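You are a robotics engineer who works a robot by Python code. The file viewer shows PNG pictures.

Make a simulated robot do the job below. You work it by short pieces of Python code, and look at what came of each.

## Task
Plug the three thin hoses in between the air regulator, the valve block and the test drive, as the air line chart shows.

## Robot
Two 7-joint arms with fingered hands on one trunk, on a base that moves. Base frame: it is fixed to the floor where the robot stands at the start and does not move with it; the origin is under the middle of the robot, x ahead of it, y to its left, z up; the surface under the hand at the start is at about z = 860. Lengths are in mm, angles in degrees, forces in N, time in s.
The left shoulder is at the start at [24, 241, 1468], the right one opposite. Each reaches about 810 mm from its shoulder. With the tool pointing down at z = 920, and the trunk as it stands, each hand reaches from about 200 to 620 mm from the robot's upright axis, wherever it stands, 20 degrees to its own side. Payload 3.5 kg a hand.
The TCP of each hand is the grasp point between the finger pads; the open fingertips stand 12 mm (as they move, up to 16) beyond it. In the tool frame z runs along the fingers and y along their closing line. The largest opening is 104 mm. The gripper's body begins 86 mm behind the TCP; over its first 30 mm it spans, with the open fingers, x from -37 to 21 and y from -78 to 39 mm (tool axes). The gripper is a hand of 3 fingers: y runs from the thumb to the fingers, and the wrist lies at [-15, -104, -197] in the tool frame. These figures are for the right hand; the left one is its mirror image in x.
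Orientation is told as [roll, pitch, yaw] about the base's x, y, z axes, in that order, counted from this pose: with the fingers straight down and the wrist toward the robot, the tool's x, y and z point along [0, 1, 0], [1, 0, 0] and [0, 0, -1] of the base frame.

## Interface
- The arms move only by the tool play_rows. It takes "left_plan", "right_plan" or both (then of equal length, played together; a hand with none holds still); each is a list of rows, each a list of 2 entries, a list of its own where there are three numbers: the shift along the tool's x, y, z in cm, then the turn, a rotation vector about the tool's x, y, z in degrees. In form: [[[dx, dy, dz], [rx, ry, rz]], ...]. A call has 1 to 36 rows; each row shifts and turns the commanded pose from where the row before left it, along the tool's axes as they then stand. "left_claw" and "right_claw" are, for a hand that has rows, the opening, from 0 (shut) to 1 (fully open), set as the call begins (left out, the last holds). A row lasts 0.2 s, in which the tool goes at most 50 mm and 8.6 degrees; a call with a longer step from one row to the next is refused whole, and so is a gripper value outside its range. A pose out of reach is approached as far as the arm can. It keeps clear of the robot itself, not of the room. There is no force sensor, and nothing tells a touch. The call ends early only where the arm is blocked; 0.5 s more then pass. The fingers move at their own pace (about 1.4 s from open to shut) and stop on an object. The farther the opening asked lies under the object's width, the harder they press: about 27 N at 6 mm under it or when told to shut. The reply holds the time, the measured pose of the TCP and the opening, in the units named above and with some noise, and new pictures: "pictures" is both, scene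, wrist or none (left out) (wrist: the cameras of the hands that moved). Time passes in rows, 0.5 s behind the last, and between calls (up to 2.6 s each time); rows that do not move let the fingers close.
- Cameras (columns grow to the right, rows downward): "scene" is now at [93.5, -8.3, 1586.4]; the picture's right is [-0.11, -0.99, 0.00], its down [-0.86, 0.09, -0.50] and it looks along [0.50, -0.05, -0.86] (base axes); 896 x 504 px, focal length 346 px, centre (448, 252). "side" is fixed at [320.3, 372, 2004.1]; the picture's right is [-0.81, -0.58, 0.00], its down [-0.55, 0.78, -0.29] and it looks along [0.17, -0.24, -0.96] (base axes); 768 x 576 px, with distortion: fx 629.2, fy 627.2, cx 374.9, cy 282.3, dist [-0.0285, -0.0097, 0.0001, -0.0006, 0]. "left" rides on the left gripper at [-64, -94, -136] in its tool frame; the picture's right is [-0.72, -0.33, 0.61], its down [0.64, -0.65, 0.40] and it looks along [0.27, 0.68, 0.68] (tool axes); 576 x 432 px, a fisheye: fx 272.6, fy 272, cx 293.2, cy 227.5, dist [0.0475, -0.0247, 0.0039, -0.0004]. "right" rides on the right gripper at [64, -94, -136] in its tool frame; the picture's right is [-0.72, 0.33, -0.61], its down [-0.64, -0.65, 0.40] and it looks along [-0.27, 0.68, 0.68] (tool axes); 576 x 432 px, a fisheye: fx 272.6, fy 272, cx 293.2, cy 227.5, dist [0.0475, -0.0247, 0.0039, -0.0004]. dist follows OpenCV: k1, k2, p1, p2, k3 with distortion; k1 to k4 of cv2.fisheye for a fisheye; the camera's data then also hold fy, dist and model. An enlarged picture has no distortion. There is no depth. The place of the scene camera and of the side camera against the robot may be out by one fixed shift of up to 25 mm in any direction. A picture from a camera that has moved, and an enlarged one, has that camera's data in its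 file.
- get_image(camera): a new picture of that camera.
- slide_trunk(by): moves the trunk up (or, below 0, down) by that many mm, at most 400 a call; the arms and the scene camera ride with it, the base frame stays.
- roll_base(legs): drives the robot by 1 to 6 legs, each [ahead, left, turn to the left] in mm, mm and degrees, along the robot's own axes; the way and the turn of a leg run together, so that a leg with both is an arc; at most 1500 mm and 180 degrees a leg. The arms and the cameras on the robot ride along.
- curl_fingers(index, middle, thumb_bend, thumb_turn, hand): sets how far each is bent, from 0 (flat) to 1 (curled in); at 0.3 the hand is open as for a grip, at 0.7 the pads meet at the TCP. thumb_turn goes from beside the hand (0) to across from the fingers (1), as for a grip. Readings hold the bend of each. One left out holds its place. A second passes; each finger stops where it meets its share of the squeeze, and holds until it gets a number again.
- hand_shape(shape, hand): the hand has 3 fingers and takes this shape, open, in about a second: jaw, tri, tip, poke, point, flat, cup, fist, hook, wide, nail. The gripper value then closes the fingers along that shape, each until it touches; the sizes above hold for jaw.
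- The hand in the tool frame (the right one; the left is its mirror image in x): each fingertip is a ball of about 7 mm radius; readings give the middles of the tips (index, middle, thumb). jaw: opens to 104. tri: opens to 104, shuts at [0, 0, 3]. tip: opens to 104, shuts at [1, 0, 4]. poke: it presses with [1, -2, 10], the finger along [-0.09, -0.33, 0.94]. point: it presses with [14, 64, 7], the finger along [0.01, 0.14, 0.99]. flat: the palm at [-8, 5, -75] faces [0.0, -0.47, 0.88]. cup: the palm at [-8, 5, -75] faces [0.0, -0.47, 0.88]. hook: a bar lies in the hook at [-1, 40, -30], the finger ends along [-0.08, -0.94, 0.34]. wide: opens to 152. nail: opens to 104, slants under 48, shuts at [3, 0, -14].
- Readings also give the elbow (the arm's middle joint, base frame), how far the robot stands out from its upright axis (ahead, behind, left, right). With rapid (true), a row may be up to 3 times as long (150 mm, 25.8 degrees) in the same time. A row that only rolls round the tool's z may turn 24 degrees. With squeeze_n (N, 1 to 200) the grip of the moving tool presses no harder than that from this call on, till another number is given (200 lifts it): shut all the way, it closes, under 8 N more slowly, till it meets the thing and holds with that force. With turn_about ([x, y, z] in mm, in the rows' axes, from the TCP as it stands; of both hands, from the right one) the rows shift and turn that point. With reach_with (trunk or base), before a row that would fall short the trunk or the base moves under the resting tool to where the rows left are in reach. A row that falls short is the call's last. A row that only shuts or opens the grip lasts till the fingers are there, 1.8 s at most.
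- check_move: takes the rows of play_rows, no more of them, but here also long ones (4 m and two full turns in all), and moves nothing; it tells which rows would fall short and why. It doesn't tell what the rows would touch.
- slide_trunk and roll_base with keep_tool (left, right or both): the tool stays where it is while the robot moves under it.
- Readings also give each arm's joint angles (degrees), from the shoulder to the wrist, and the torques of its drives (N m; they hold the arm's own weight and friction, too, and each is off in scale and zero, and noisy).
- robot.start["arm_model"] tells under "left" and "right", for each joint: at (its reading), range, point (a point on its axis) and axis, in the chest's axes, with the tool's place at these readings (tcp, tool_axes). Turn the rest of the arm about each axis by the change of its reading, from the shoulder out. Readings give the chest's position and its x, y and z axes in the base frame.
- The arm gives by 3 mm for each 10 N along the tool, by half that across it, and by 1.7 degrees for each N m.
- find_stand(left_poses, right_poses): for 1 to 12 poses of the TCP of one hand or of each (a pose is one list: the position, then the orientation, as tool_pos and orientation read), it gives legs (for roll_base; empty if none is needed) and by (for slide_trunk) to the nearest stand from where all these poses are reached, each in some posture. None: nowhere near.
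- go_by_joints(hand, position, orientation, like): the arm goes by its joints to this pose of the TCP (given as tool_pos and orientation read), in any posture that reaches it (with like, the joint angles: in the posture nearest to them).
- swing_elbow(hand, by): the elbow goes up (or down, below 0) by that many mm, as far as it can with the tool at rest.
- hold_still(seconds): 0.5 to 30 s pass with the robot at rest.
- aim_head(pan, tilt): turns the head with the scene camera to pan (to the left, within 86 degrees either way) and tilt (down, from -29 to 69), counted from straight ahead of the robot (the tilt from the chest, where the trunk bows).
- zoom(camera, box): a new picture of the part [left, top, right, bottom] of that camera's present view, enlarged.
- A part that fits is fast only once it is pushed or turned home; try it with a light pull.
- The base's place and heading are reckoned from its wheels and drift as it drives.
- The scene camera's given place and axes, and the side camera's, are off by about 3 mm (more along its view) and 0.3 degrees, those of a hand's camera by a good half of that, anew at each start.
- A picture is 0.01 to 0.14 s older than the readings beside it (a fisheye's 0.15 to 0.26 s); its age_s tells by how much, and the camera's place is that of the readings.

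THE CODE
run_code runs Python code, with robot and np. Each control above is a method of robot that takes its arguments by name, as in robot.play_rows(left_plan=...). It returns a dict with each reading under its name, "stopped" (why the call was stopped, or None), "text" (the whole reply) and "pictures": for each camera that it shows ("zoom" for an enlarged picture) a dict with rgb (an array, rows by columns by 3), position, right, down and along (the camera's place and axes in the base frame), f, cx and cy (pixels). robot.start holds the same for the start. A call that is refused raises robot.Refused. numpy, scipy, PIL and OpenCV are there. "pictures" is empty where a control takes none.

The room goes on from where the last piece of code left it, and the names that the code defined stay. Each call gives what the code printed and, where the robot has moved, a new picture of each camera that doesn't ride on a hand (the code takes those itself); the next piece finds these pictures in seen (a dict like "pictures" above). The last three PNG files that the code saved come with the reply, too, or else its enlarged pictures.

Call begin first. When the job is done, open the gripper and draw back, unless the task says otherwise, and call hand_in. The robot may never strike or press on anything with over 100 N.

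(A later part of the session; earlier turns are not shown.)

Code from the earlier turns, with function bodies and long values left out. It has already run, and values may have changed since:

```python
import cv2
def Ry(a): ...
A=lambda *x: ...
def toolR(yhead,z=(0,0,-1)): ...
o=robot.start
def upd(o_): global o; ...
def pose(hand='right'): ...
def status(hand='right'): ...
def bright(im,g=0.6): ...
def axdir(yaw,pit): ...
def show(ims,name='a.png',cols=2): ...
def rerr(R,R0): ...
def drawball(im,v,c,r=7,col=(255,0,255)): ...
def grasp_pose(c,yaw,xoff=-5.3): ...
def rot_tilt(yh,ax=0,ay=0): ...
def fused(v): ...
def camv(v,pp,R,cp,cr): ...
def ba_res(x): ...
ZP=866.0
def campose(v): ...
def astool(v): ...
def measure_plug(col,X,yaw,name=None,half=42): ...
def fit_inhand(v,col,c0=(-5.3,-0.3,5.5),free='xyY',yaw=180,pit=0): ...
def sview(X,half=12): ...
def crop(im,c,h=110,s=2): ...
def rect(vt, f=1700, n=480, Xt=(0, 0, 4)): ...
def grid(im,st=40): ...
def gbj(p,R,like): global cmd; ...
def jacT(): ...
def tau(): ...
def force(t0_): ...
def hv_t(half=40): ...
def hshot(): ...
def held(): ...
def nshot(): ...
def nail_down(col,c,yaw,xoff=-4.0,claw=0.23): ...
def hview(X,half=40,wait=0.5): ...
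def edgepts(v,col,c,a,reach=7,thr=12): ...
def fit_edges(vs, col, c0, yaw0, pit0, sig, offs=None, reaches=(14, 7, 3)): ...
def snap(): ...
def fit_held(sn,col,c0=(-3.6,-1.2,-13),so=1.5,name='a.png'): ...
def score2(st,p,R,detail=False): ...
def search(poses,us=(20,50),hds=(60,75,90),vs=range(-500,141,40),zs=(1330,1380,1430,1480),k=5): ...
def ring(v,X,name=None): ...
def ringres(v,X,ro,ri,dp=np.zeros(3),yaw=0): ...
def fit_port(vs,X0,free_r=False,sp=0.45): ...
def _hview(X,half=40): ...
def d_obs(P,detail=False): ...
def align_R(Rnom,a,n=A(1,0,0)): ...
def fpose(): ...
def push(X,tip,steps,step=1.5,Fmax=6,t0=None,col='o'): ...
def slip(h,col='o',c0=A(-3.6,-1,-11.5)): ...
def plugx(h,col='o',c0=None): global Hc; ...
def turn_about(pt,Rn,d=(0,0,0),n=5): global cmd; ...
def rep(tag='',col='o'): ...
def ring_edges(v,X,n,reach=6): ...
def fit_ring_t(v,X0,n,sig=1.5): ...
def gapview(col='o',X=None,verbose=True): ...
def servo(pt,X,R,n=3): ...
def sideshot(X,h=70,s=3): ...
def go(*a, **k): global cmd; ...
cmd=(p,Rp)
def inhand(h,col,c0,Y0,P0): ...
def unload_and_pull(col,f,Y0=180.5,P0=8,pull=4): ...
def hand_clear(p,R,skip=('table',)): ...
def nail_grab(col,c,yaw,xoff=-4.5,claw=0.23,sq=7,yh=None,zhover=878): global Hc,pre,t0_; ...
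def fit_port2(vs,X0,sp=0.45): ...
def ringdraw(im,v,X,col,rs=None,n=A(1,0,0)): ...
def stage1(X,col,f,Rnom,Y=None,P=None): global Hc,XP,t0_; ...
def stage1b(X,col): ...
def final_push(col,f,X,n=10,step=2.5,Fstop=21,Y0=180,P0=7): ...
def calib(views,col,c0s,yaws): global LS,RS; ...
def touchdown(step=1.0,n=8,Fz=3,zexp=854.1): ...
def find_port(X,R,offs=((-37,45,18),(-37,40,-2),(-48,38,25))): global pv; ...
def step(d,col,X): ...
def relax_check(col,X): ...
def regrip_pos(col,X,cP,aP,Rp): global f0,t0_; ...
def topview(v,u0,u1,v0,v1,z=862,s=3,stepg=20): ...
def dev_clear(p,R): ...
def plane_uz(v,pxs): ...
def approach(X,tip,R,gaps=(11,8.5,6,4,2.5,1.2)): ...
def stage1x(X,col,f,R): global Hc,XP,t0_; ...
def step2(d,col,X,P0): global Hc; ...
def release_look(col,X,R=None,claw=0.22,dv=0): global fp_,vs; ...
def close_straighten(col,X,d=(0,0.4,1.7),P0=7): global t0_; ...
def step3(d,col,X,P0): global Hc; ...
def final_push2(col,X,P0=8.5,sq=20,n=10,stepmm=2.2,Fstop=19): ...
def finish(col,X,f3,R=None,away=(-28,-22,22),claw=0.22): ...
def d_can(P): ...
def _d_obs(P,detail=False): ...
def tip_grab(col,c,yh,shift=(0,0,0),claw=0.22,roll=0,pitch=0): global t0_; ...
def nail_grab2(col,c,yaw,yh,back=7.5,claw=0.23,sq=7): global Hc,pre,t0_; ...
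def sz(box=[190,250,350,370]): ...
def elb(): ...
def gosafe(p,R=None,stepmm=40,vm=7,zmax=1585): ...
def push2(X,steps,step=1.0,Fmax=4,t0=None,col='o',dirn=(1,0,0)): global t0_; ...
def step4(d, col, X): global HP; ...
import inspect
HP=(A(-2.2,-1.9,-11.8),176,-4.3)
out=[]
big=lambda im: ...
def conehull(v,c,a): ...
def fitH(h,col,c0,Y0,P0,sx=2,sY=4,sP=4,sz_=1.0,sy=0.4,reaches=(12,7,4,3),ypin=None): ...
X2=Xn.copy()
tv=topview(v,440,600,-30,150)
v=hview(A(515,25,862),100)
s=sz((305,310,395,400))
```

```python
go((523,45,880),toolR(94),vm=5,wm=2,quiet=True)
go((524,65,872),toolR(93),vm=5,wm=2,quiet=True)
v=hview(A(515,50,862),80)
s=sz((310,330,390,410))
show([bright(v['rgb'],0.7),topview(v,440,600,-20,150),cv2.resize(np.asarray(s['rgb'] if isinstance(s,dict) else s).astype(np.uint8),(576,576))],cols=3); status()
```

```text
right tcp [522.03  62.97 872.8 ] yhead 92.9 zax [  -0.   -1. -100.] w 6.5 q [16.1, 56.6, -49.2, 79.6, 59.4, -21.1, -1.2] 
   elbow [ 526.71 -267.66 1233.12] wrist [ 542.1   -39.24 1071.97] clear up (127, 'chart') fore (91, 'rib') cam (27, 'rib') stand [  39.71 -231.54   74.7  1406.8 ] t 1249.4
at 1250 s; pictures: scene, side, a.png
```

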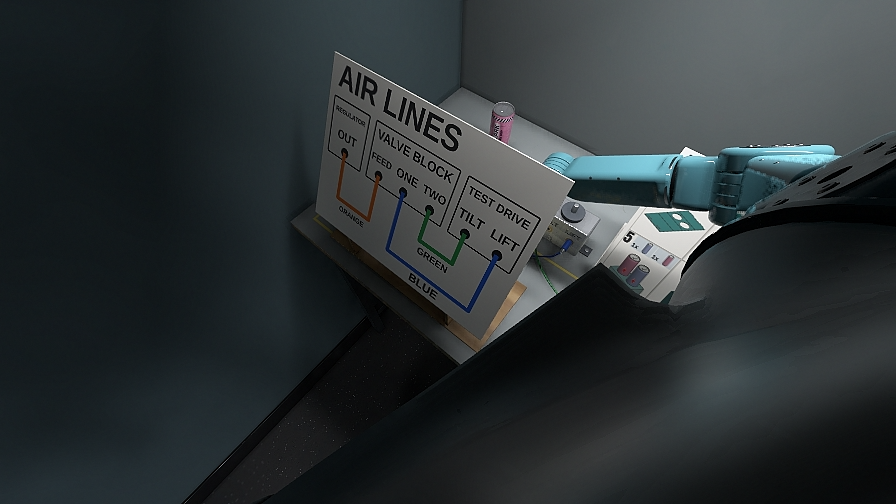

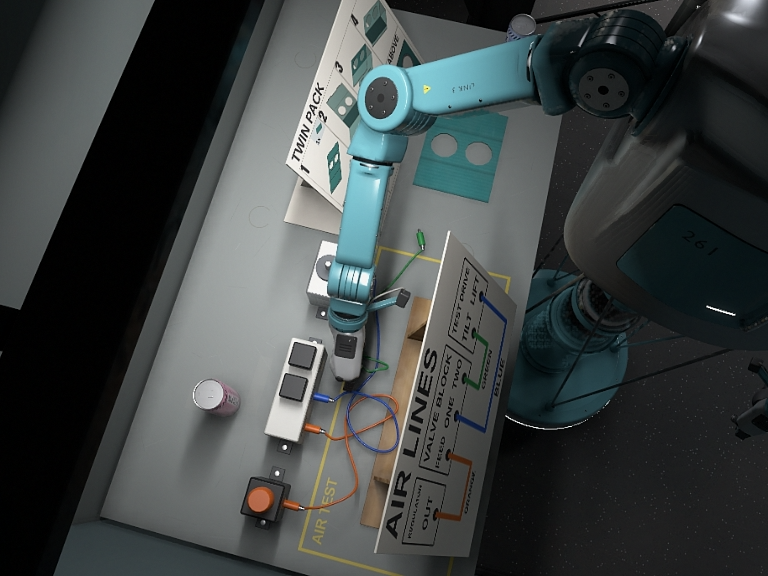

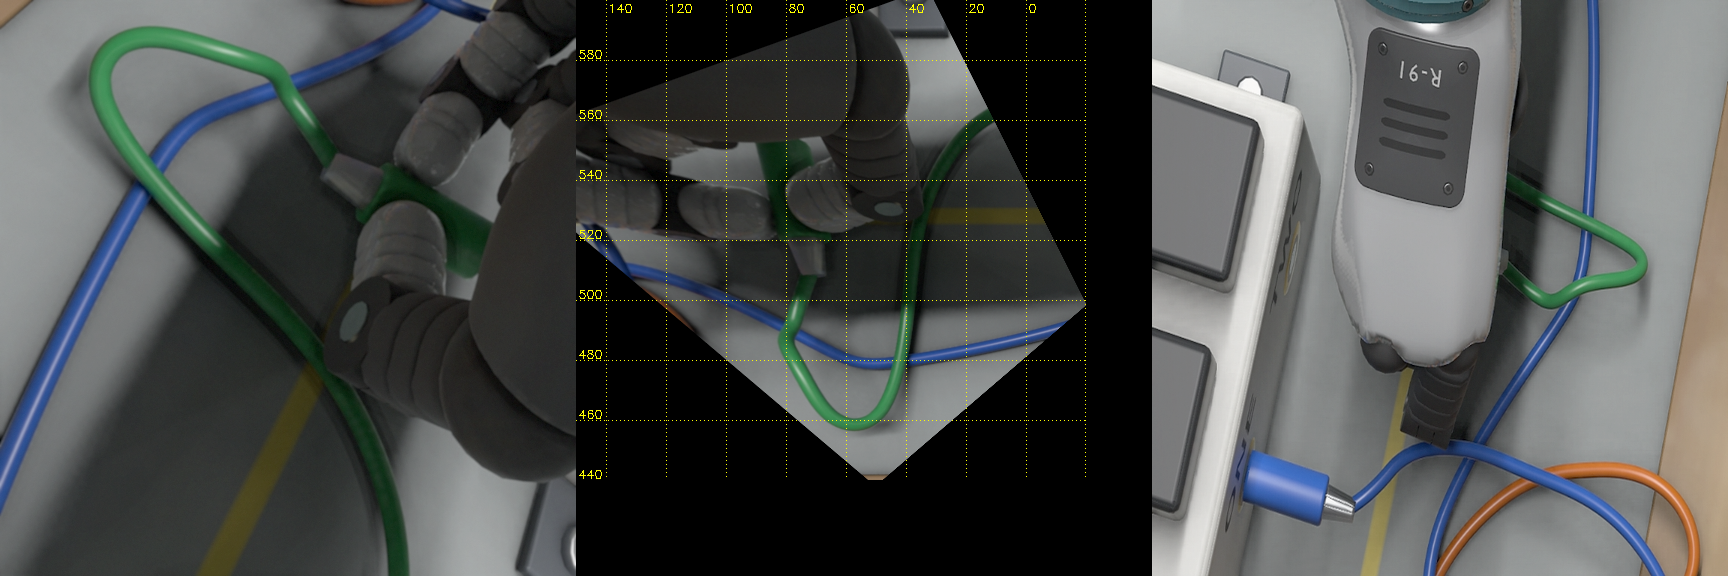

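```python
go((524,65,862),vm=4,quiet=True,hold=2); t0_=tau()
for k in range(7):
    go(d=(0,0,-1),vm=4,hold=2,quiet=True); F=force(t0_); print(cmd[0][2],pose()[0],F,o['right_gripper_width'])
    if F[2]>2.0 and cmd[0][2]<858.5: break
h1=nshot()
go(claw=0.17,hold=6,quiet=True); print(o['right_gripper_width'],o['right_fingertips']); h2=nshot()
show([bright(h1['rgb'],0.6),bright(h2['rgb'],0.6)]); status()
```

```text
861.0 [522.01  63.73 862.3 ] [-0.2  -0.52  0.61] 6.5
860.0 [523.28  65.06 861.3 ] [ 0.27  0.27 -0.14] 6.5
859.0 [522.48  64.94 860.4 ] [ 0.04 -0.92  1.06] 6.5
858.0 [522.7   64.96 859.8 ] [ 0.06 -0.71  0.8 ] 6.5
857.0 [522.8  63.  859.4] [ 0.34  1.47 -1.44] 6.5
856.0 [523.05  63.11 858.9 ] [ 0.62 -0.21  2.24] 6.8
18.8 [[2.7, 16.8, -13.2], [-9.6, -3.9, -47.1], [2.9, -16.6, -15.2]]
right tcp [522.77  63.76 857.1 ] yhead 92.9 zax [  -0.   -1. -100.] w 18.8 q [17.0, 54.6, -50.9, 75.6, 62.2, -19.1, -4.9] 
   elbow [ 521.26 -261.53 1225.61] wrist [ 542.66  -39.56 1056.35] clear up (120, 'chart') fore (89, 'rib') cam (25, 'rib') stand [  39.71 -231.54   74.7  1406.8 ] t 1257.4
at 1257 s; pictures: scene, side, a.png
```

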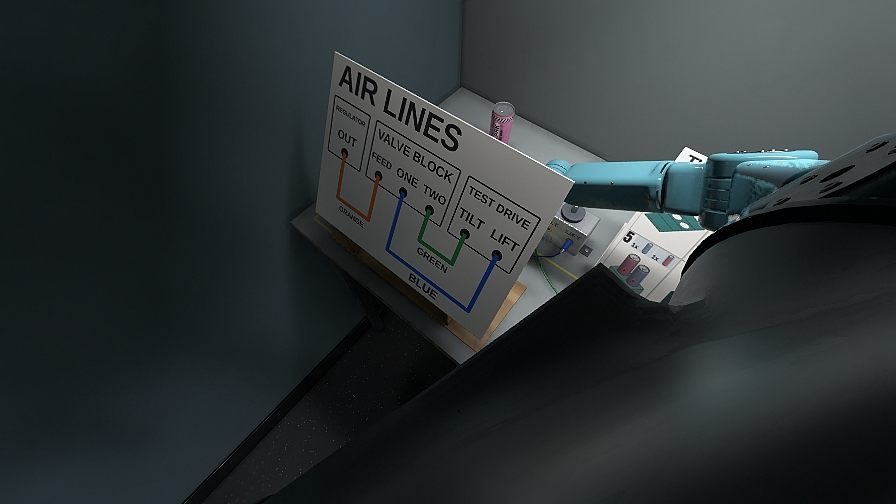

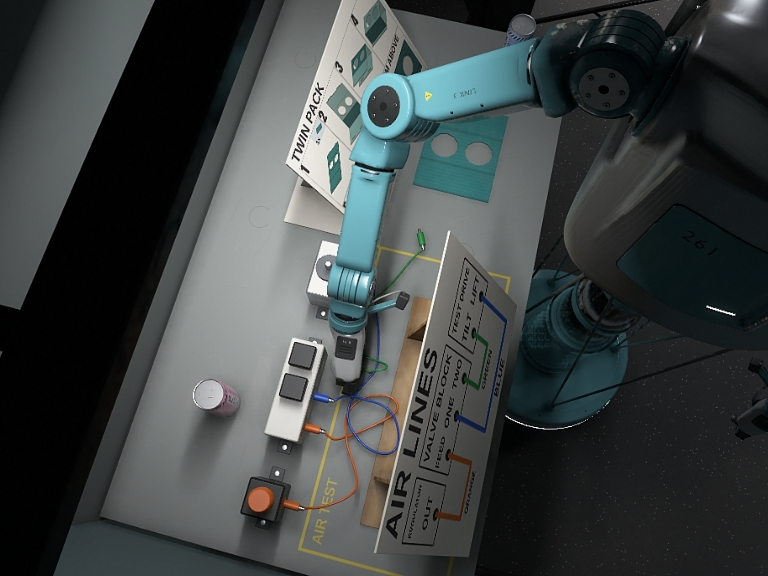

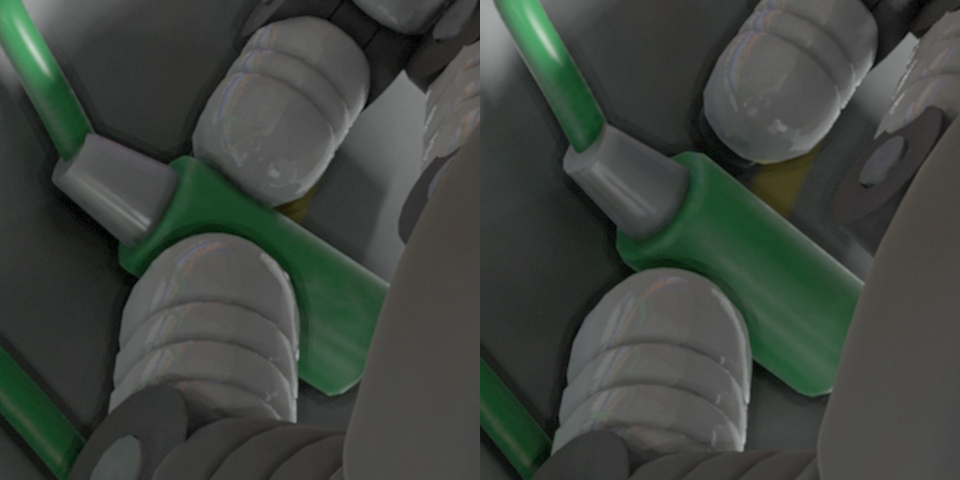

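```python
p,Rm=fpose(); zc=(Rm.T@(A(p[0]+4,p[1],ZP)-p))[2]
f=fit_edges([dict(nshot())],'g',A(-5,-1.3,zc),181,0,[3,3,0.4,5,0.5],reaches=(14,7,3)); back=7.5; PT=A(3,-0.6,-13); P5=f['c']-f['a']*back
corr=cmd[1]@A(P5[0]-PT[0],P5[1]-PT[1],0); print('corr',corr,'zc',zc,p)
im0=f['ims'][0]
if np.linalg.norm(corr)<3.5:
    go(d=(corr[0],corr[1],0),vm=4,hold=1,quiet=True)
    t0_=touchdown(n=6); pre=fit_edges([dict(nshot())],'g',A(f['c'][0],f['c'][1],-13.0)-A(P5[0]-PT[0],P5[1]-PT[1],0),f['Y'],0,[3,3,0.5,5,0.3]); status()
    show([bright(im0,0.6),bright(pre['ims'][0],0.6)])
else: show([im0])
```

```text
c [-5.06 -0.24 -9.25] Y 178.6 P 0.3 tip [-27.35   0.31  -9.12] sd [0.17 0.24 0.32 0.42 0.47] n [129] med [0.47]
corr [0.55 0.2  0.  ] zc -9.464397699932677 [522.14  63.86 856.54]
  855.0 [524.01  64.46 855.6 ] [-0.02 -0.5   0.08]
  854.0 [523.44  65.21 855.3 ] [ 0.19 -0.54  0.69]
  853.0 [524.12  64.2  854.3 ] [ 0.29 -0.09  0.06]
  852.0 [522.78  64.61 852.8 ] [ 0.11  0.3  -0.12]
  851.0 [523.09  63.74 853.4 ] [-0.16 -0.54  3.16]
c [ -4.84  -2.41 -12.96] Y 178.6 P 0.0 tip [-27.14  -1.87 -12.96] sd [0.26 0.38 0.47 0.81 0.3 ] n [59] med [0.29]
right tcp [523.09  63.74 853.4 ] yhead 92.8 zax [  -0.   -1. -100.] w 17.6 q [17.6, 54.0, -51.6, 74.2, 63.8, -18.5, -6.6] 
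   elbow [ 519.71 -258.73 1223.82] wrist [ 543.5   -38.59 1052.5 ] clear up (118, 'chart') fore (89, 'rib') cam (24, 'rib') stand [  39.61 -231.5    74.7  1406.8 ] t 1262.4
at 1262 s; pictures: scene, side, a.png
```

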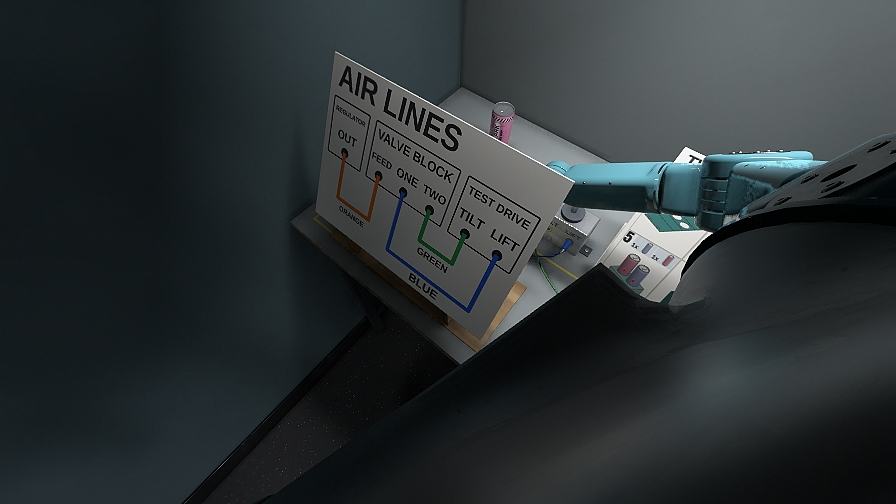

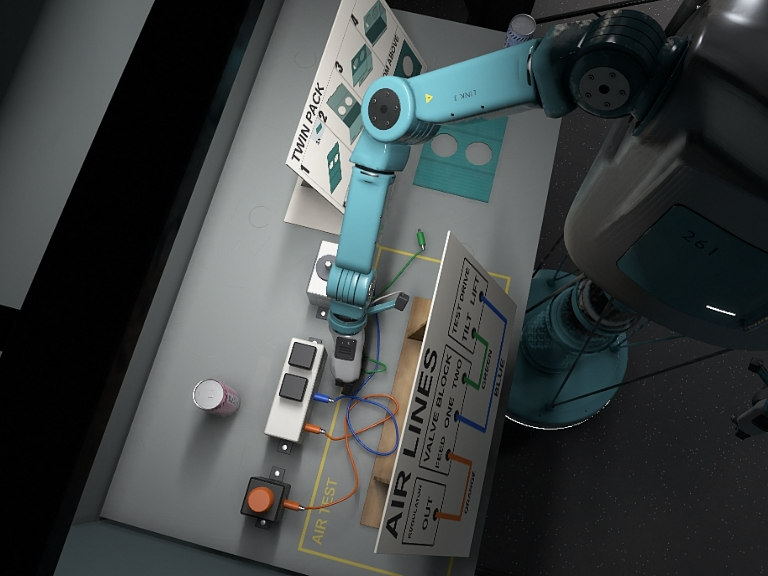

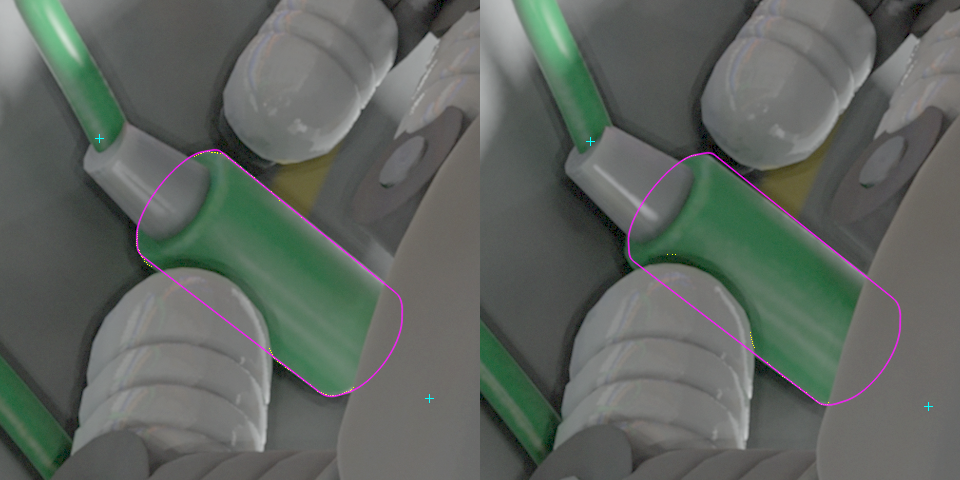

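```python
go(claw=0.0,squeeze_n=7,hold=6,quiet=True); print(o['right_gripper_width'],o['right_fingertips'])
go(d=(0,0,14),vm=6,hold=2,quiet=True); print(o['right_gripper_width'],o['right_fingertips']); upd(robot.hold_still(seconds=0.5)); h=nshot()
f1=fit_edges([dict(h)],'g',A(-4.5,-1.3,-12.4),180,-2,[2,.5,.5,1.5,3])
f2=fitH(h,'g',A(-4.5,-1.3,-12.4),180,-2); print(f2['c'],'Y %.1f P %.1f'%(f2['Y'],f2['P']),'tip',f2['tip'],'pp',f2['pp'],f2['med'],f2['n'])
show([bright(f1['ims'][0],0.6),bright(f2['ims'][0],0.6)])
```

```text
8.8 [[3.9, 9.8, -13.3], [-8.1, -3.0, -57.8], [3.6, -12.5, -15.8]]
8.2 [[3.9, 9.8, -13.3], [-8.1, -1.3, -59.2], [3.6, -12.5, -15.8]]
c [ -4.69  -0.76 -12.74] Y 179.8 P -1.6 tip [-26.98  -0.7  -13.36] sd [0.17 0.27 0.35 1.02 1.39] n [118] med [0.24]
[ -4.56  -0.95 -12.96] Y 179.0 P -0.6 tip [-26.86  -0.55 -13.19] pp [  3.75  -1.09 -12.87] [0.26] [121]
at 1266 s; pictures: scene, side, a.png
```

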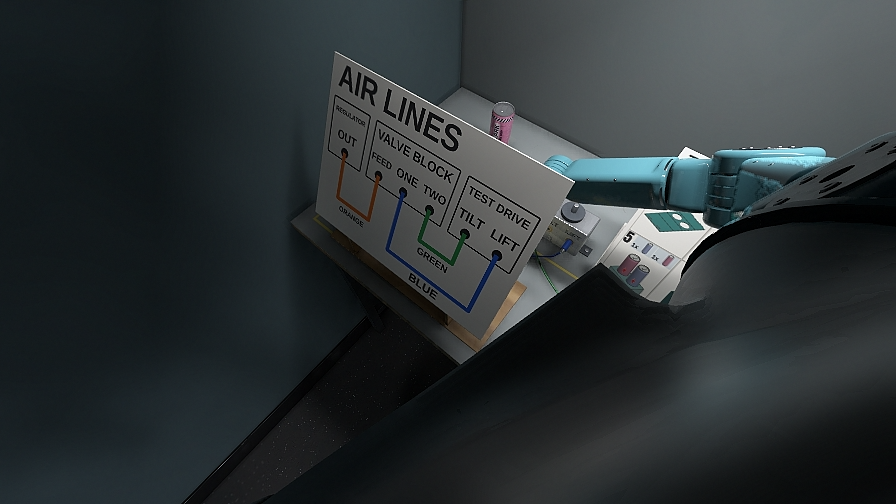

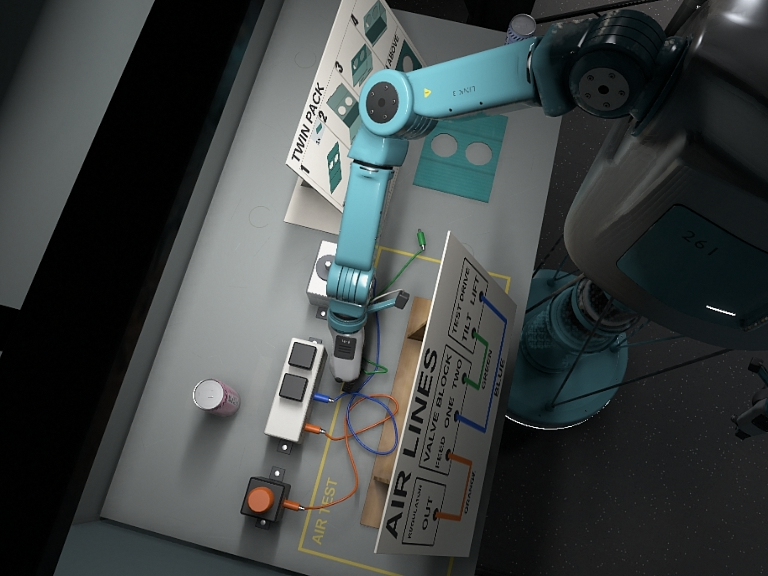

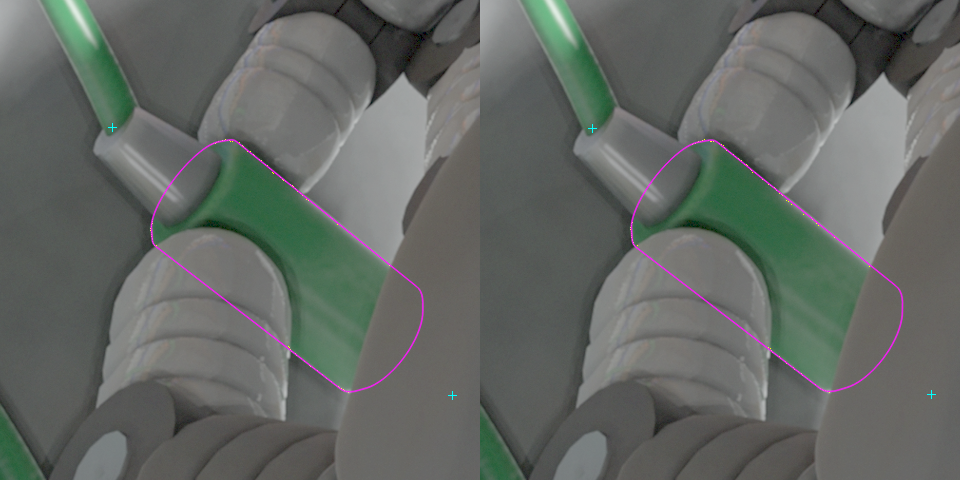

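```python
Rnom=rot_tilt(90,1,0)
go((526,70,888),Rnom,vm=5,wm=2,quiet=True); go((532,X2[1]+0.7,887),vm=4,quiet=True,hold=3); h=nshot()
fb=fitH(h,'g',A(-4.6,-0.9,-12.9),179.4,-1,sY=2,sP=3); print(fb['c'],'Y %.1f P %.1f'%(fb['Y'],fb['P']),'tip',fb['tip'],'pp',fb['pp'],fb['med'],fb['n'],o['right_gripper_width'])
f1=fit_edges([dict(h)],'g',A(-4.5,-1.1,-12.6),179.5,-1.5,[2,.5,.5,1.5,3])
show([bright(fb['ims'][0],0.6),bright(f1['ims'][0],0.6)])
```

```text
[ -4.53  -1.   -13.01] Y 178.9 P -0.9 tip [-26.82  -0.58 -13.38] pp [  3.75  -1.16 -12.88] [0.44] [103] 8.2
c [ -4.69  -0.75 -12.68] Y 179.4 P -1.5 tip [-26.98  -0.52 -13.26] sd [0.18 0.28 0.37 1.06 1.45] n [111] med [0.46]
at 1270 s; pictures: scene, side, a.png
```

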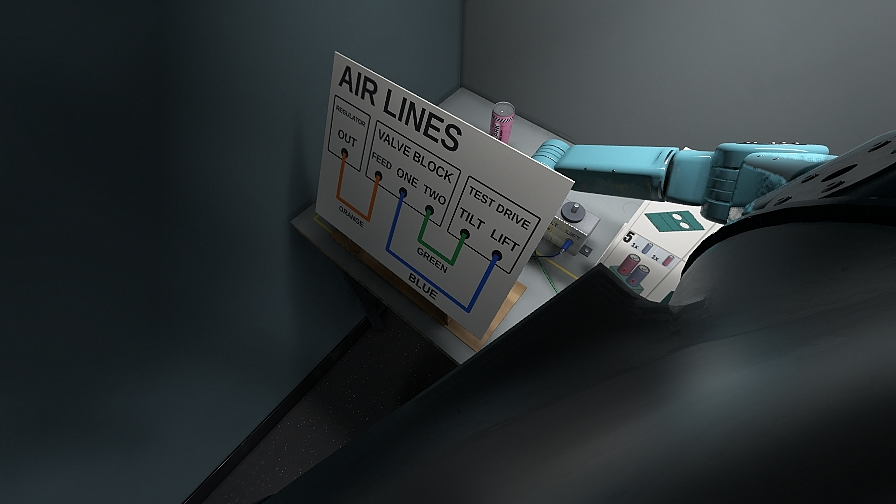

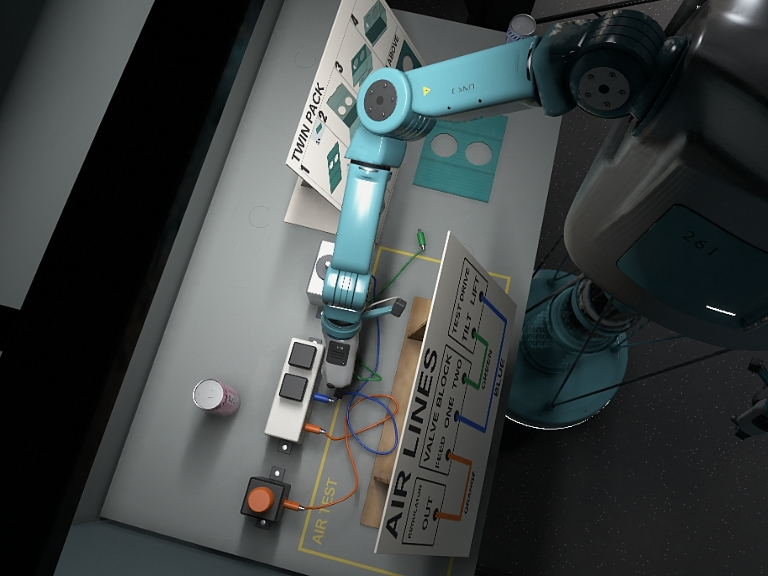

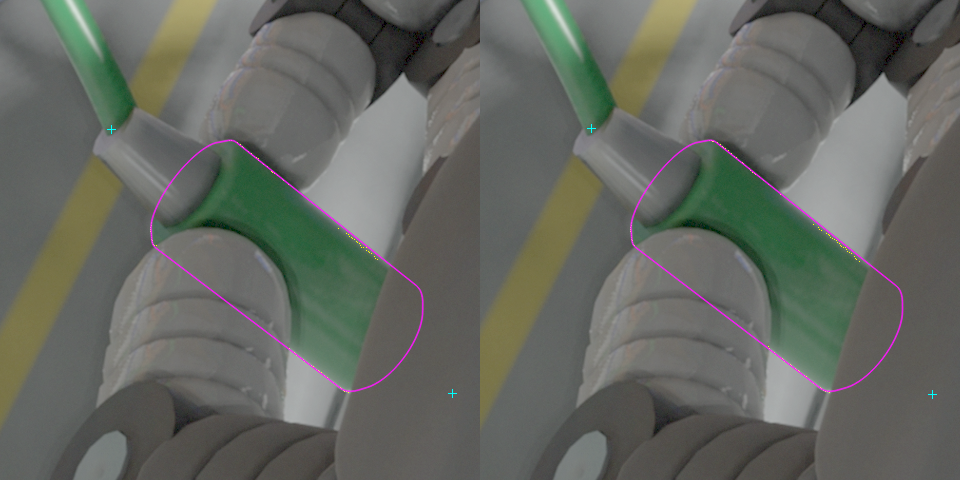

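```python
def step4(d,col,X):
    global HP
    go(d=d,vm=2,quiet=True,lim=25); p,Rm=fpose(); F=force(t0_); h=nshot(); best=None
    for dx in (0,1.2):
        try: f=fitH(h,col,HP[0]+A(dx,0,0),HP[1],HP[2],sx=2,sY=1.5,sP=2.5,sz_=0.7,sy=0.4)
        except Exception as e: continue
        sc=f['med'][0]+3/max(1,f['n'][0])**0.5+0.03*abs(dx)
        if best is None or sc<best[0]: best=(sc,f)
    f=best[1]; HP=(A(f['c'][0],0.5*HP[0][1]+0.5*f['c'][1],0.5*HP[0][2]+0.5*f['c'][2]),0.5*(HP[1]+f['Y']),0.5*(HP[2]+f['P'])); out.append(bright(f['ims'][0],0.65))
    print('tip',p+Rm@f['tip']-X,'F',F,'c',f['c'],'Y %.1f P %.1f'%(f['Y'],f['P']),'zp %.1f'%f['pp'][2],'dir',np.round(np.degrees((Rm@f['a'])[1:]),1),'med',f['med'],f['n'],'w',o['right_gripper_width']); f['tw']=p+Rm@f['tip']-X; return f
fb['tip']=A(-26.9,-0.58,-13.28); fb['Y']=179.3; fb['P']=-1.1
HP=(fb['c'].copy(),fb['Y'],fb['P']); out=[]
r_=stage1x(X2,'g',fb,align_R(Rnom,axdir(179.3,0)))
show(out[-4:],cols=4); status()
```

```text
gap 10 tip err [ 0.27 -1.24  0.85] bias [ 0.19 -0.86  0.6 ] F [-0. -0. -0.]
gap 8 tip err [-0.84  0.32  0.3 ] bias [-0.15 -0.74  0.72] F [-0.03 -0.5   1.25]
gap 6.5 tip err [-0.67 -0.08 -0.96] bias [-0.41 -0.77  0.33] F [-0.17 -0.54  0.92]
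gap 5 tip err [-0.43 -0.39  0.76] bias [-0.59 -0.92  0.64] F [-0.47 -1.43  1.85]
gap 3.5 tip err [-1.08 -0.42 -0.65] bias [-1.02 -1.09  0.38] F [ 0.18 -0.22  0.51]
gap 2.2 tip err [-1.4   0.43  0.57] bias [-1.58 -0.92  0.61] F [ 0.02 -0.86  1.03]
tip [-0.78 -0.19  0.91] F [-0.31  0.51 -0.58] c [ -4.5   -1.06 -13.04] Y 179.1 P -1.1 zp -12.9 dir [-0.2  1.3] med [0.29] [106] w 8.2
tip [-0.13  0.79  0.59] F [ 0.02  0.83 -0.69] c [ -4.45  -1.05 -13.05] Y 179.0 P -0.8 zp -12.9 dir [-0.1  1. ] med [0.21] [109] w 8.2
tip [1.01 0.14 0.26] F [-1.15  0.42 -0.35] c [ -4.33  -1.1  -13.03] Y 179.2 P -0.7 zp -12.9 dir [-0.4  0.9] med [0.22] [112] w 8.2
tip [ 0.94 -0.17  0.57] F [-2.69  0.99 -0.81] c [ -4.04  -1.16 -13.08] Y 179.3 P -0.7 zp -13.0 dir [-0.5  0.9] med [0.22] [142] w 8.2
tip [ 3.24  1.03 -0.2 ] F [-3.86  0.3   0.07] c [ -3.74  -1.18 -13.15] Y 179.4 P -1.0 zp -13.0 dir [-0.5  1.2] med [0.24] [144] w 8.2
right tcp [547.86  80.49 886.1 ] yhead 88.8 zax [   0.   -2. -100.] w 8.2 q [19.3, 56.0, -47.5, 76.8, 60.6, -25.2, -0.7] 
   elbow [ 527.68 -256.77 1235.43] wrist [ 559.    -20.74 1088.15] clear up (121, 'chart') fore (93, 'chart') cam (46, 'rib') stand [  39.61 -231.5    74.7  1406.8 ] t 1281.1
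at 1281 s; pictures: scene, side, a.png
```

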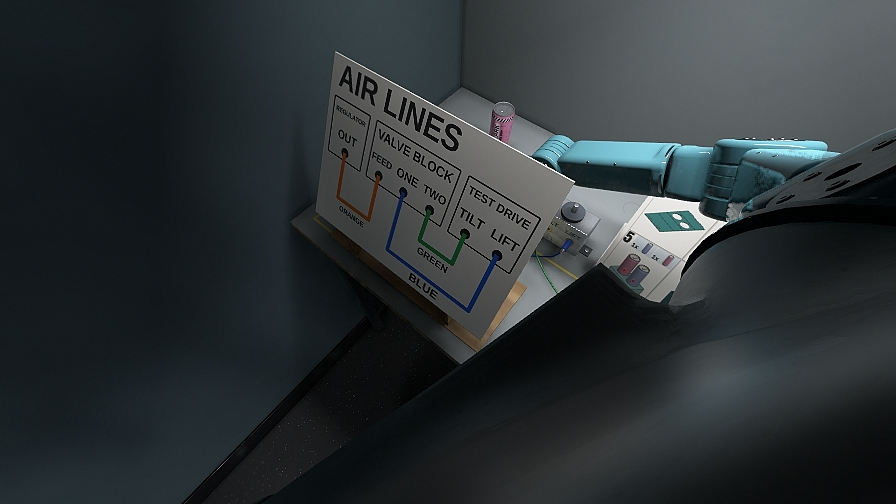

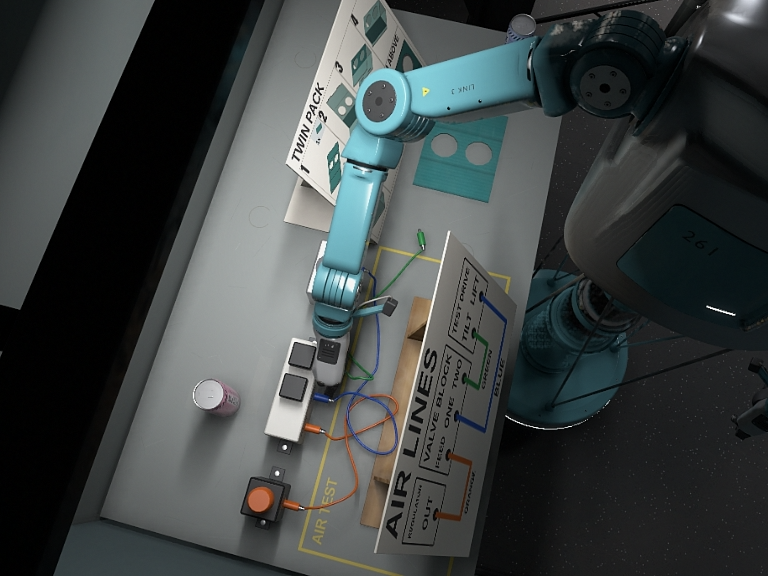

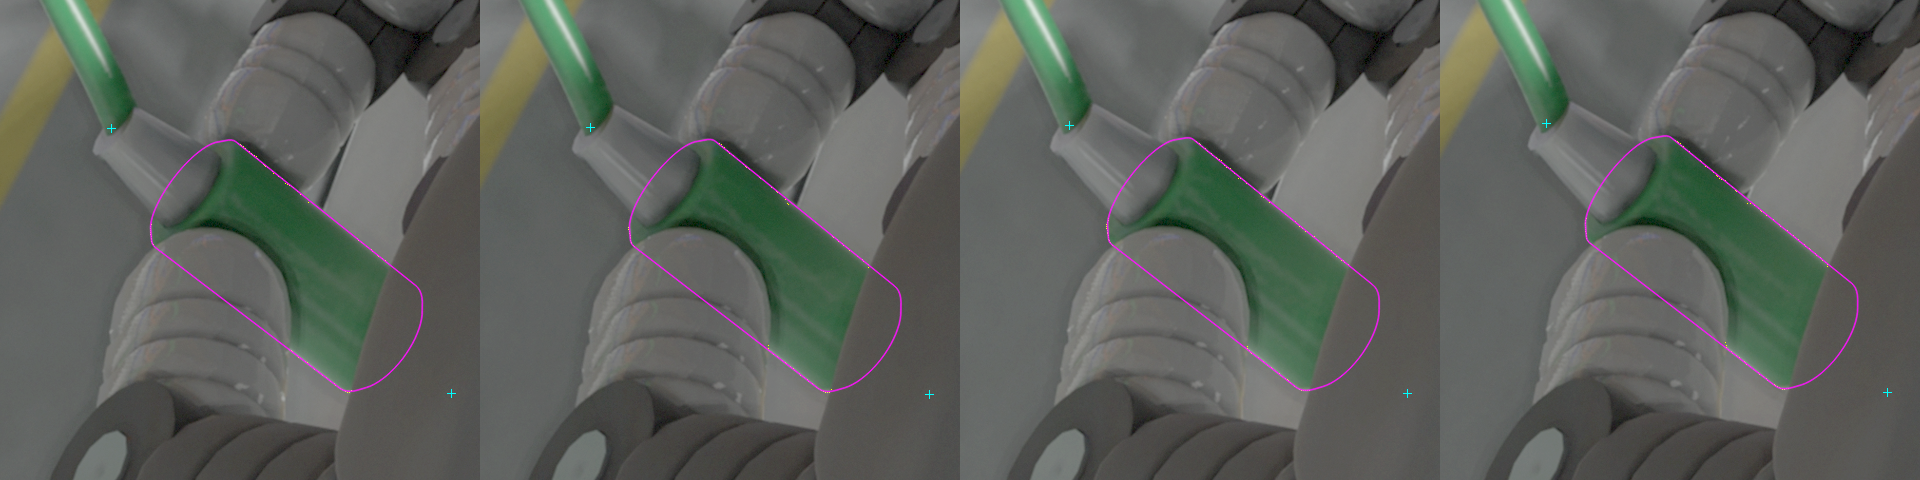

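```python
out=[]
go(claw=0.0,squeeze_n=12,hold=3,quiet=True,lim=25)
f=step4((0,0,0),'g',X2)
for k in range(4):
    f=step4((1.6,0,0),'g',X2)
    if force(t0_)[0]<-9.5 or f['c'][0]>-0.8 or o['right_gripper_width']<6: break
show(out[-4:],cols=4); status()
```

```text
tip [ 3.64  1.1  -0.25] F [-3.66  0.82 -0.54] c [ -4.04  -1.22 -12.89] Y 179.0 P -1.6 zp -12.7 dir [-0.1  1.7] med [0.24] [152] w 7.4
tip [3.09 0.68 0.17] F [-4.55  0.95 -0.12] c [ -3.99  -1.06 -12.81] Y 178.4 P -1.8 zp -12.6 dir [0.5 2. ] med [0.23] [134] w 7.4
tip [ 3.98 -0.08  0.21] F [-6.41  0.7  -0.36] c [ -3.74  -1.09 -12.9 ] Y 178.6 P -2.2 zp -12.6 dir [0.4 2.4] med [0.24] [154] w 7.4
tip [ 4.1  -0.24  0.62] F [-6.5   1.96 -1.33] c [ -3.72  -1.   -12.96] Y 178.1 P -3.0 zp -12.6 dir [0.9 3.1] med [0.23] [145] w 7.4
tip [5.3  0.15 0.36] F [-8.88  1.73 -1.19] c [ -3.36  -1.15 -12.81] Y 179.0 P -1.6 zp -12.6 dir [-0.   1.7] med [0.18] [135] w 7.4
right tcp [549.98  80.41 886.7 ] yhead 88.9 zax [   0.   -2. -100.] w 7.4 q [19.7, 56.1, -47.9, 75.9, 62.5, -24.9, -2.5] 
   elbow [ 529.11 -255.13 1235.76] wrist [ 563.97  -20.53 1087.02] clear up (120, 'chart') fore (93, 'twinF') cam (48, 'rib') stand [  39.61 -231.5    74.7  1406.1 ] t 1286.7
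at 1287 s; pictures: scene, side, a.png
```

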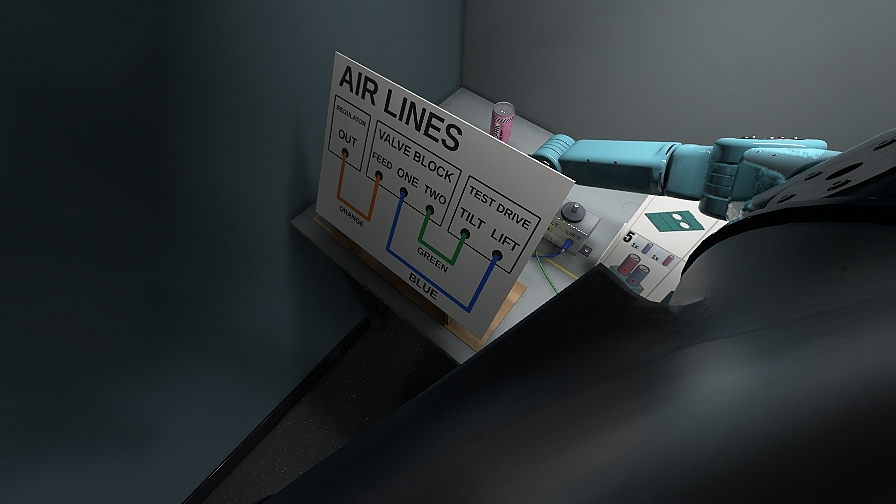

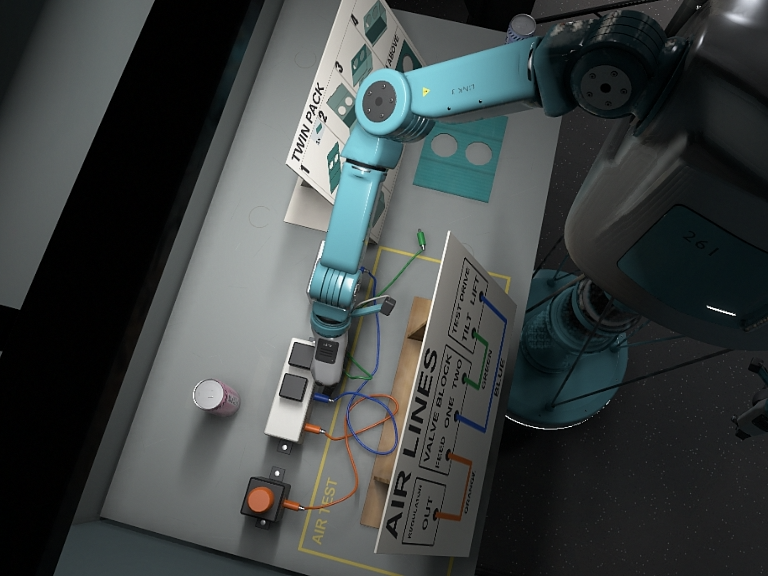

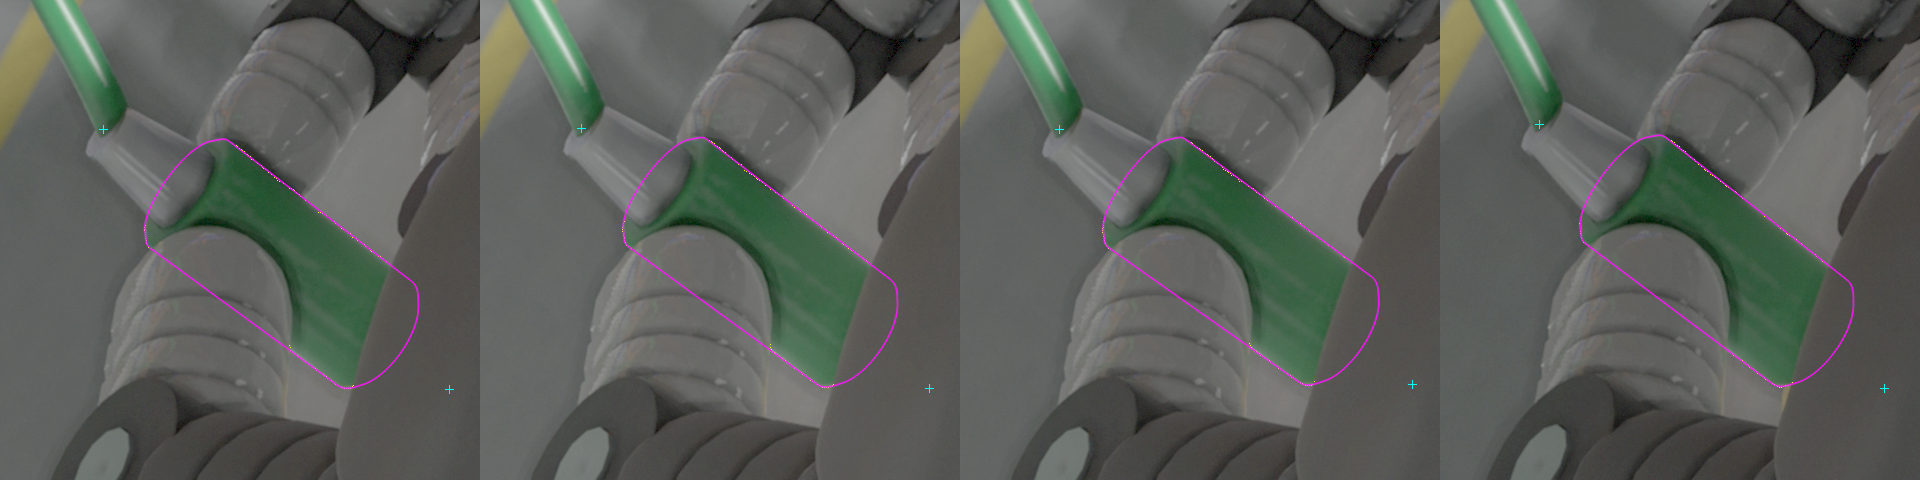

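```python
out=[]
f=step4((-2,0,0),'g',X2)
def lean(dP,col,X):
    global HP
    pp=A(3.7,-1.2,-12.7); turn_about(pp,cmd[1]@Ry(-dP),n=5)
    c,Y,P=HP; a=axdir(Y,P+dP*0.8); HP=(pp+a*((c[0]-pp[0])/a[0]),Y,P+dP*0.8)
    return step4((0,0,0),col,X)
for k in range(3):
    f=lean(2.7,'g',X2)
    if o['right_gripper_width']<6.3: break
show(out[-4:],cols=4); status()
```

```text
tip [ 5.3  -0.02  0.49] F [-6.21  1.61 -0.57] c [ -3.6   -1.11 -12.88] Y 178.9 P -1.9 zp -12.6 dir [0.  2.1] med [0.23] [158] w 7.4
tip [4.87 0.53 0.32] F [-6.14  1.53 -0.9 ] c [ -3.58  -1.15 -12.75] Y 178.9 P -0.3 zp -12.7 dir [0.4 2.7] med [0.22] [145] w 7.3
tip [ 5.26 -0.33  0.72] F [-6.34  1.14 -1.91] c [ -3.51  -1.23 -12.47] Y 179.2 P 2.2 zp -12.7 dir [-0.1  2.9] med [0.24] [148] w 7.3
tip [ 4.89 -0.6   1.28] F [-4.97  1.3  -3.11] c [ -3.77  -1.18 -12.25] Y 178.3 P 5.2 zp -12.8 dir [0.8 2.6] med [0.27] [161] w 7.0
right tcp [551.55  79.48 887.9 ] yhead 89.0 zax [ 14.  -3. -99.] w 7.0 q [15.3, 54.2, -42.7, 81.0, 39.6, -29.3, 11.6] 
   elbow [ 521.83 -263.46 1224.47] wrist [ 538.8   -19.98 1087.32] clear up (121, 'chart') fore (85, 'chart') cam (31, 'rib') stand [  39.61 -231.5    74.7  1406.1 ] t 1293.8
at 1294 s; pictures: scene, side, a.png
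```

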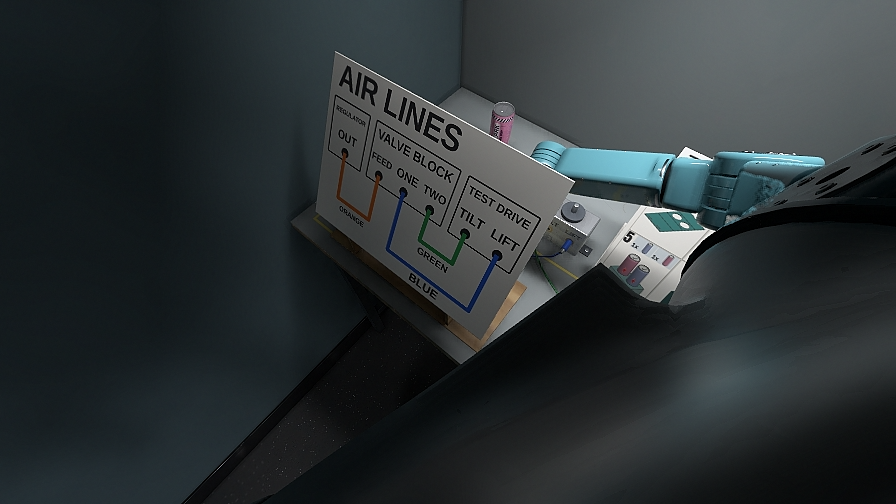

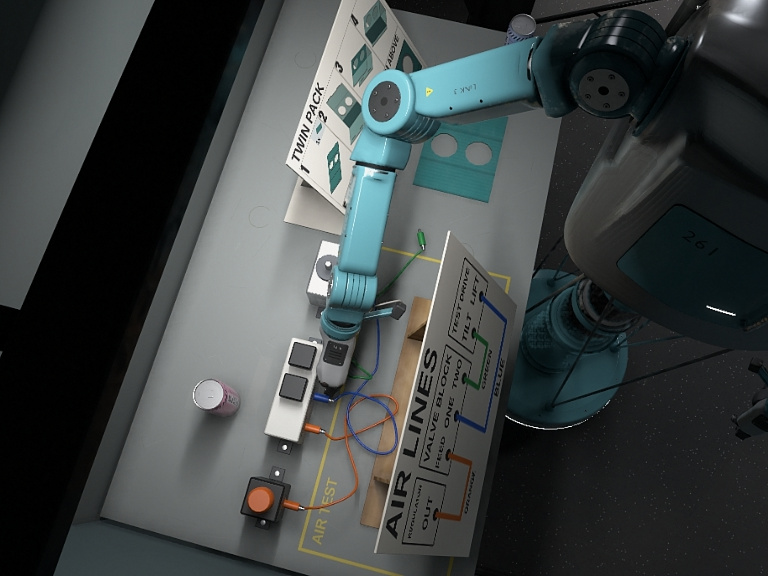

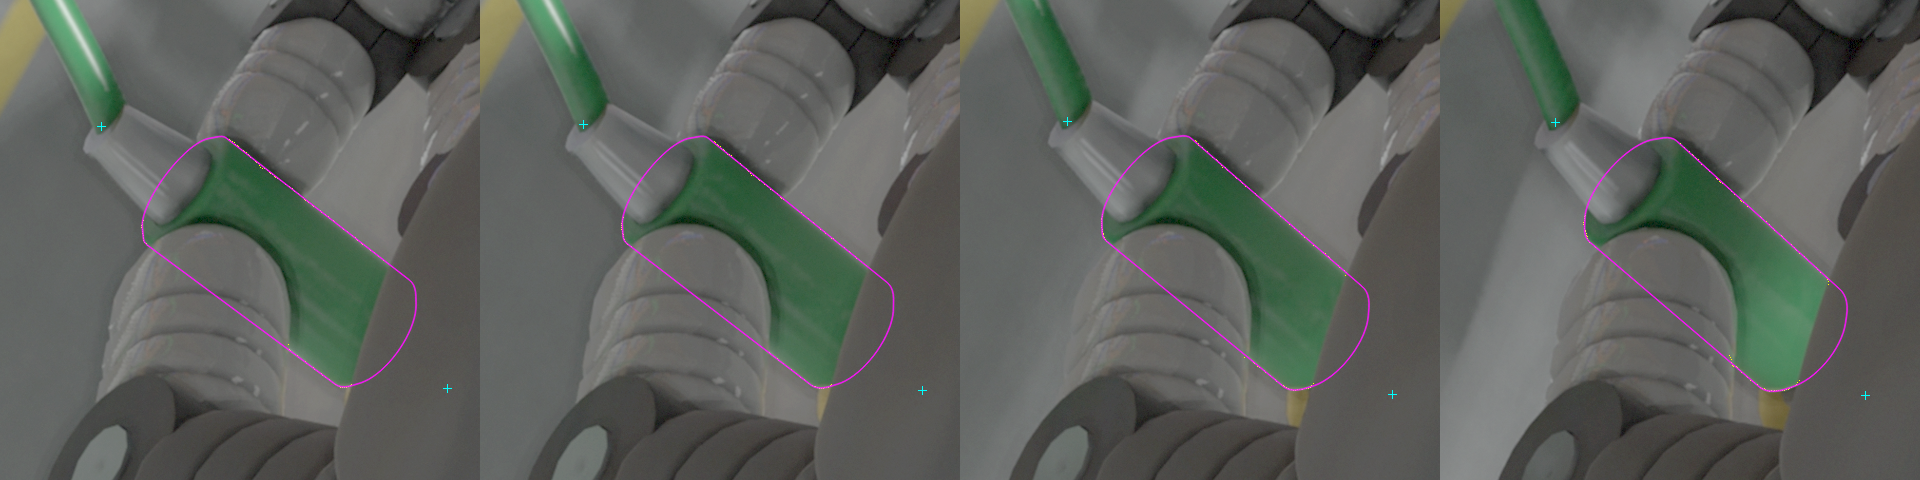

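```python
out=[]
go(claw=0.0,squeeze_n=20,hold=4,quiet=True,lim=25); f=step4((0,0,0),'g',X2); snapped=0
for k in range(11):
    if o['right_gripper_width']<4.9: print('width low'); break
    f=step4((2.2,0,0),'g',X2)
    if f['tw'][0]>8: snapped+=1
    if force(t0_)[0]<-19 or f['c'][0]>0.5 or snapped>=4 or abs(f['pp'][2]+12.7)>2.3: break
f3=f
show(out[-4:],cols=4); status()
```

```text
tip [ 4.98 -0.24  0.93] F [-4.89  0.92 -2.4 ] c [ -3.66  -0.68 -11.87] Y 179.5 P 4.5 zp -12.4 dir [-0.4  3.3] med [0.35] [160] w 6.9
tip [4.99 0.14 0.64] F [-7.27  0.28 -1.93] c [ -3.59  -0.62 -11.79] Y 179.5 P 4.4 zp -12.3 dir [-0.5  3.3] med [0.35] [171] w 6.9
tip [5.35 0.64 0.73] F [-10.34   1.31  -2.5 ] c [ -3.36  -0.5  -11.87] Y 179.3 P 3.1 zp -12.2 dir [-0.1  4.5] med [0.31] [149] w 6.9
tip [ 5.96 -0.16  0.24] F [-12.48   1.76  -2.74] c [ -2.63  -0.96 -12.2 ] Y 180.2 P 4.3 zp -12.6 dir [-1.   3.4] med [0.34] [173] w 6.9
tip [9.67 0.82 0.64] F [-11.29   0.98  -2.16] c [ -2.42  -1.18 -12.44] Y 180.3 P 4.4 zp -12.9 dir [-1.1  3.5] med [0.27] [177] w 6.8
tip [8.98 0.2  0.34] F [-13.41   2.13  -2.26] c [ -2.37  -1.07 -12.34] Y 179.3 P 4.6 zp -12.8 dir [0.  3.2] med [0.35] [175] w 6.8
tip [9.31 1.04 0.65] F [-16.36   2.09  -1.94] c [ -2.3   -1.05 -12.33] Y 179.2 P 4.7 zp -12.8 dir [0.3 3.1] med [0.36] [167] w 6.8
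tip [10.97  0.26 -0.01] F [-18.83   0.78  -0.42] c [ -1.69  -0.93 -12.25] Y 179.2 P 5.1 zp -12.8 dir [0.3 2.9] med [0.42] [169] w 6.9
right tcp [558.84  80.29 887.  ] yhead 89.5 zax [ 14.  -2. -99.] w 6.9 q [16.5, 54.6, -44.0, 79.0, 42.7, -27.5, 8.6] 
   elbow [ 521.88 -260.81 1227.  ] wrist [ 545.98  -20.31 1085.72] clear up (120, 'chart') fore (87, 'chart') cam (38, 'rib') stand [  39.61 -231.5    74.7  1405.4 ] t 1304.3
at 1304 s; pictures: scene, side, a.png
```

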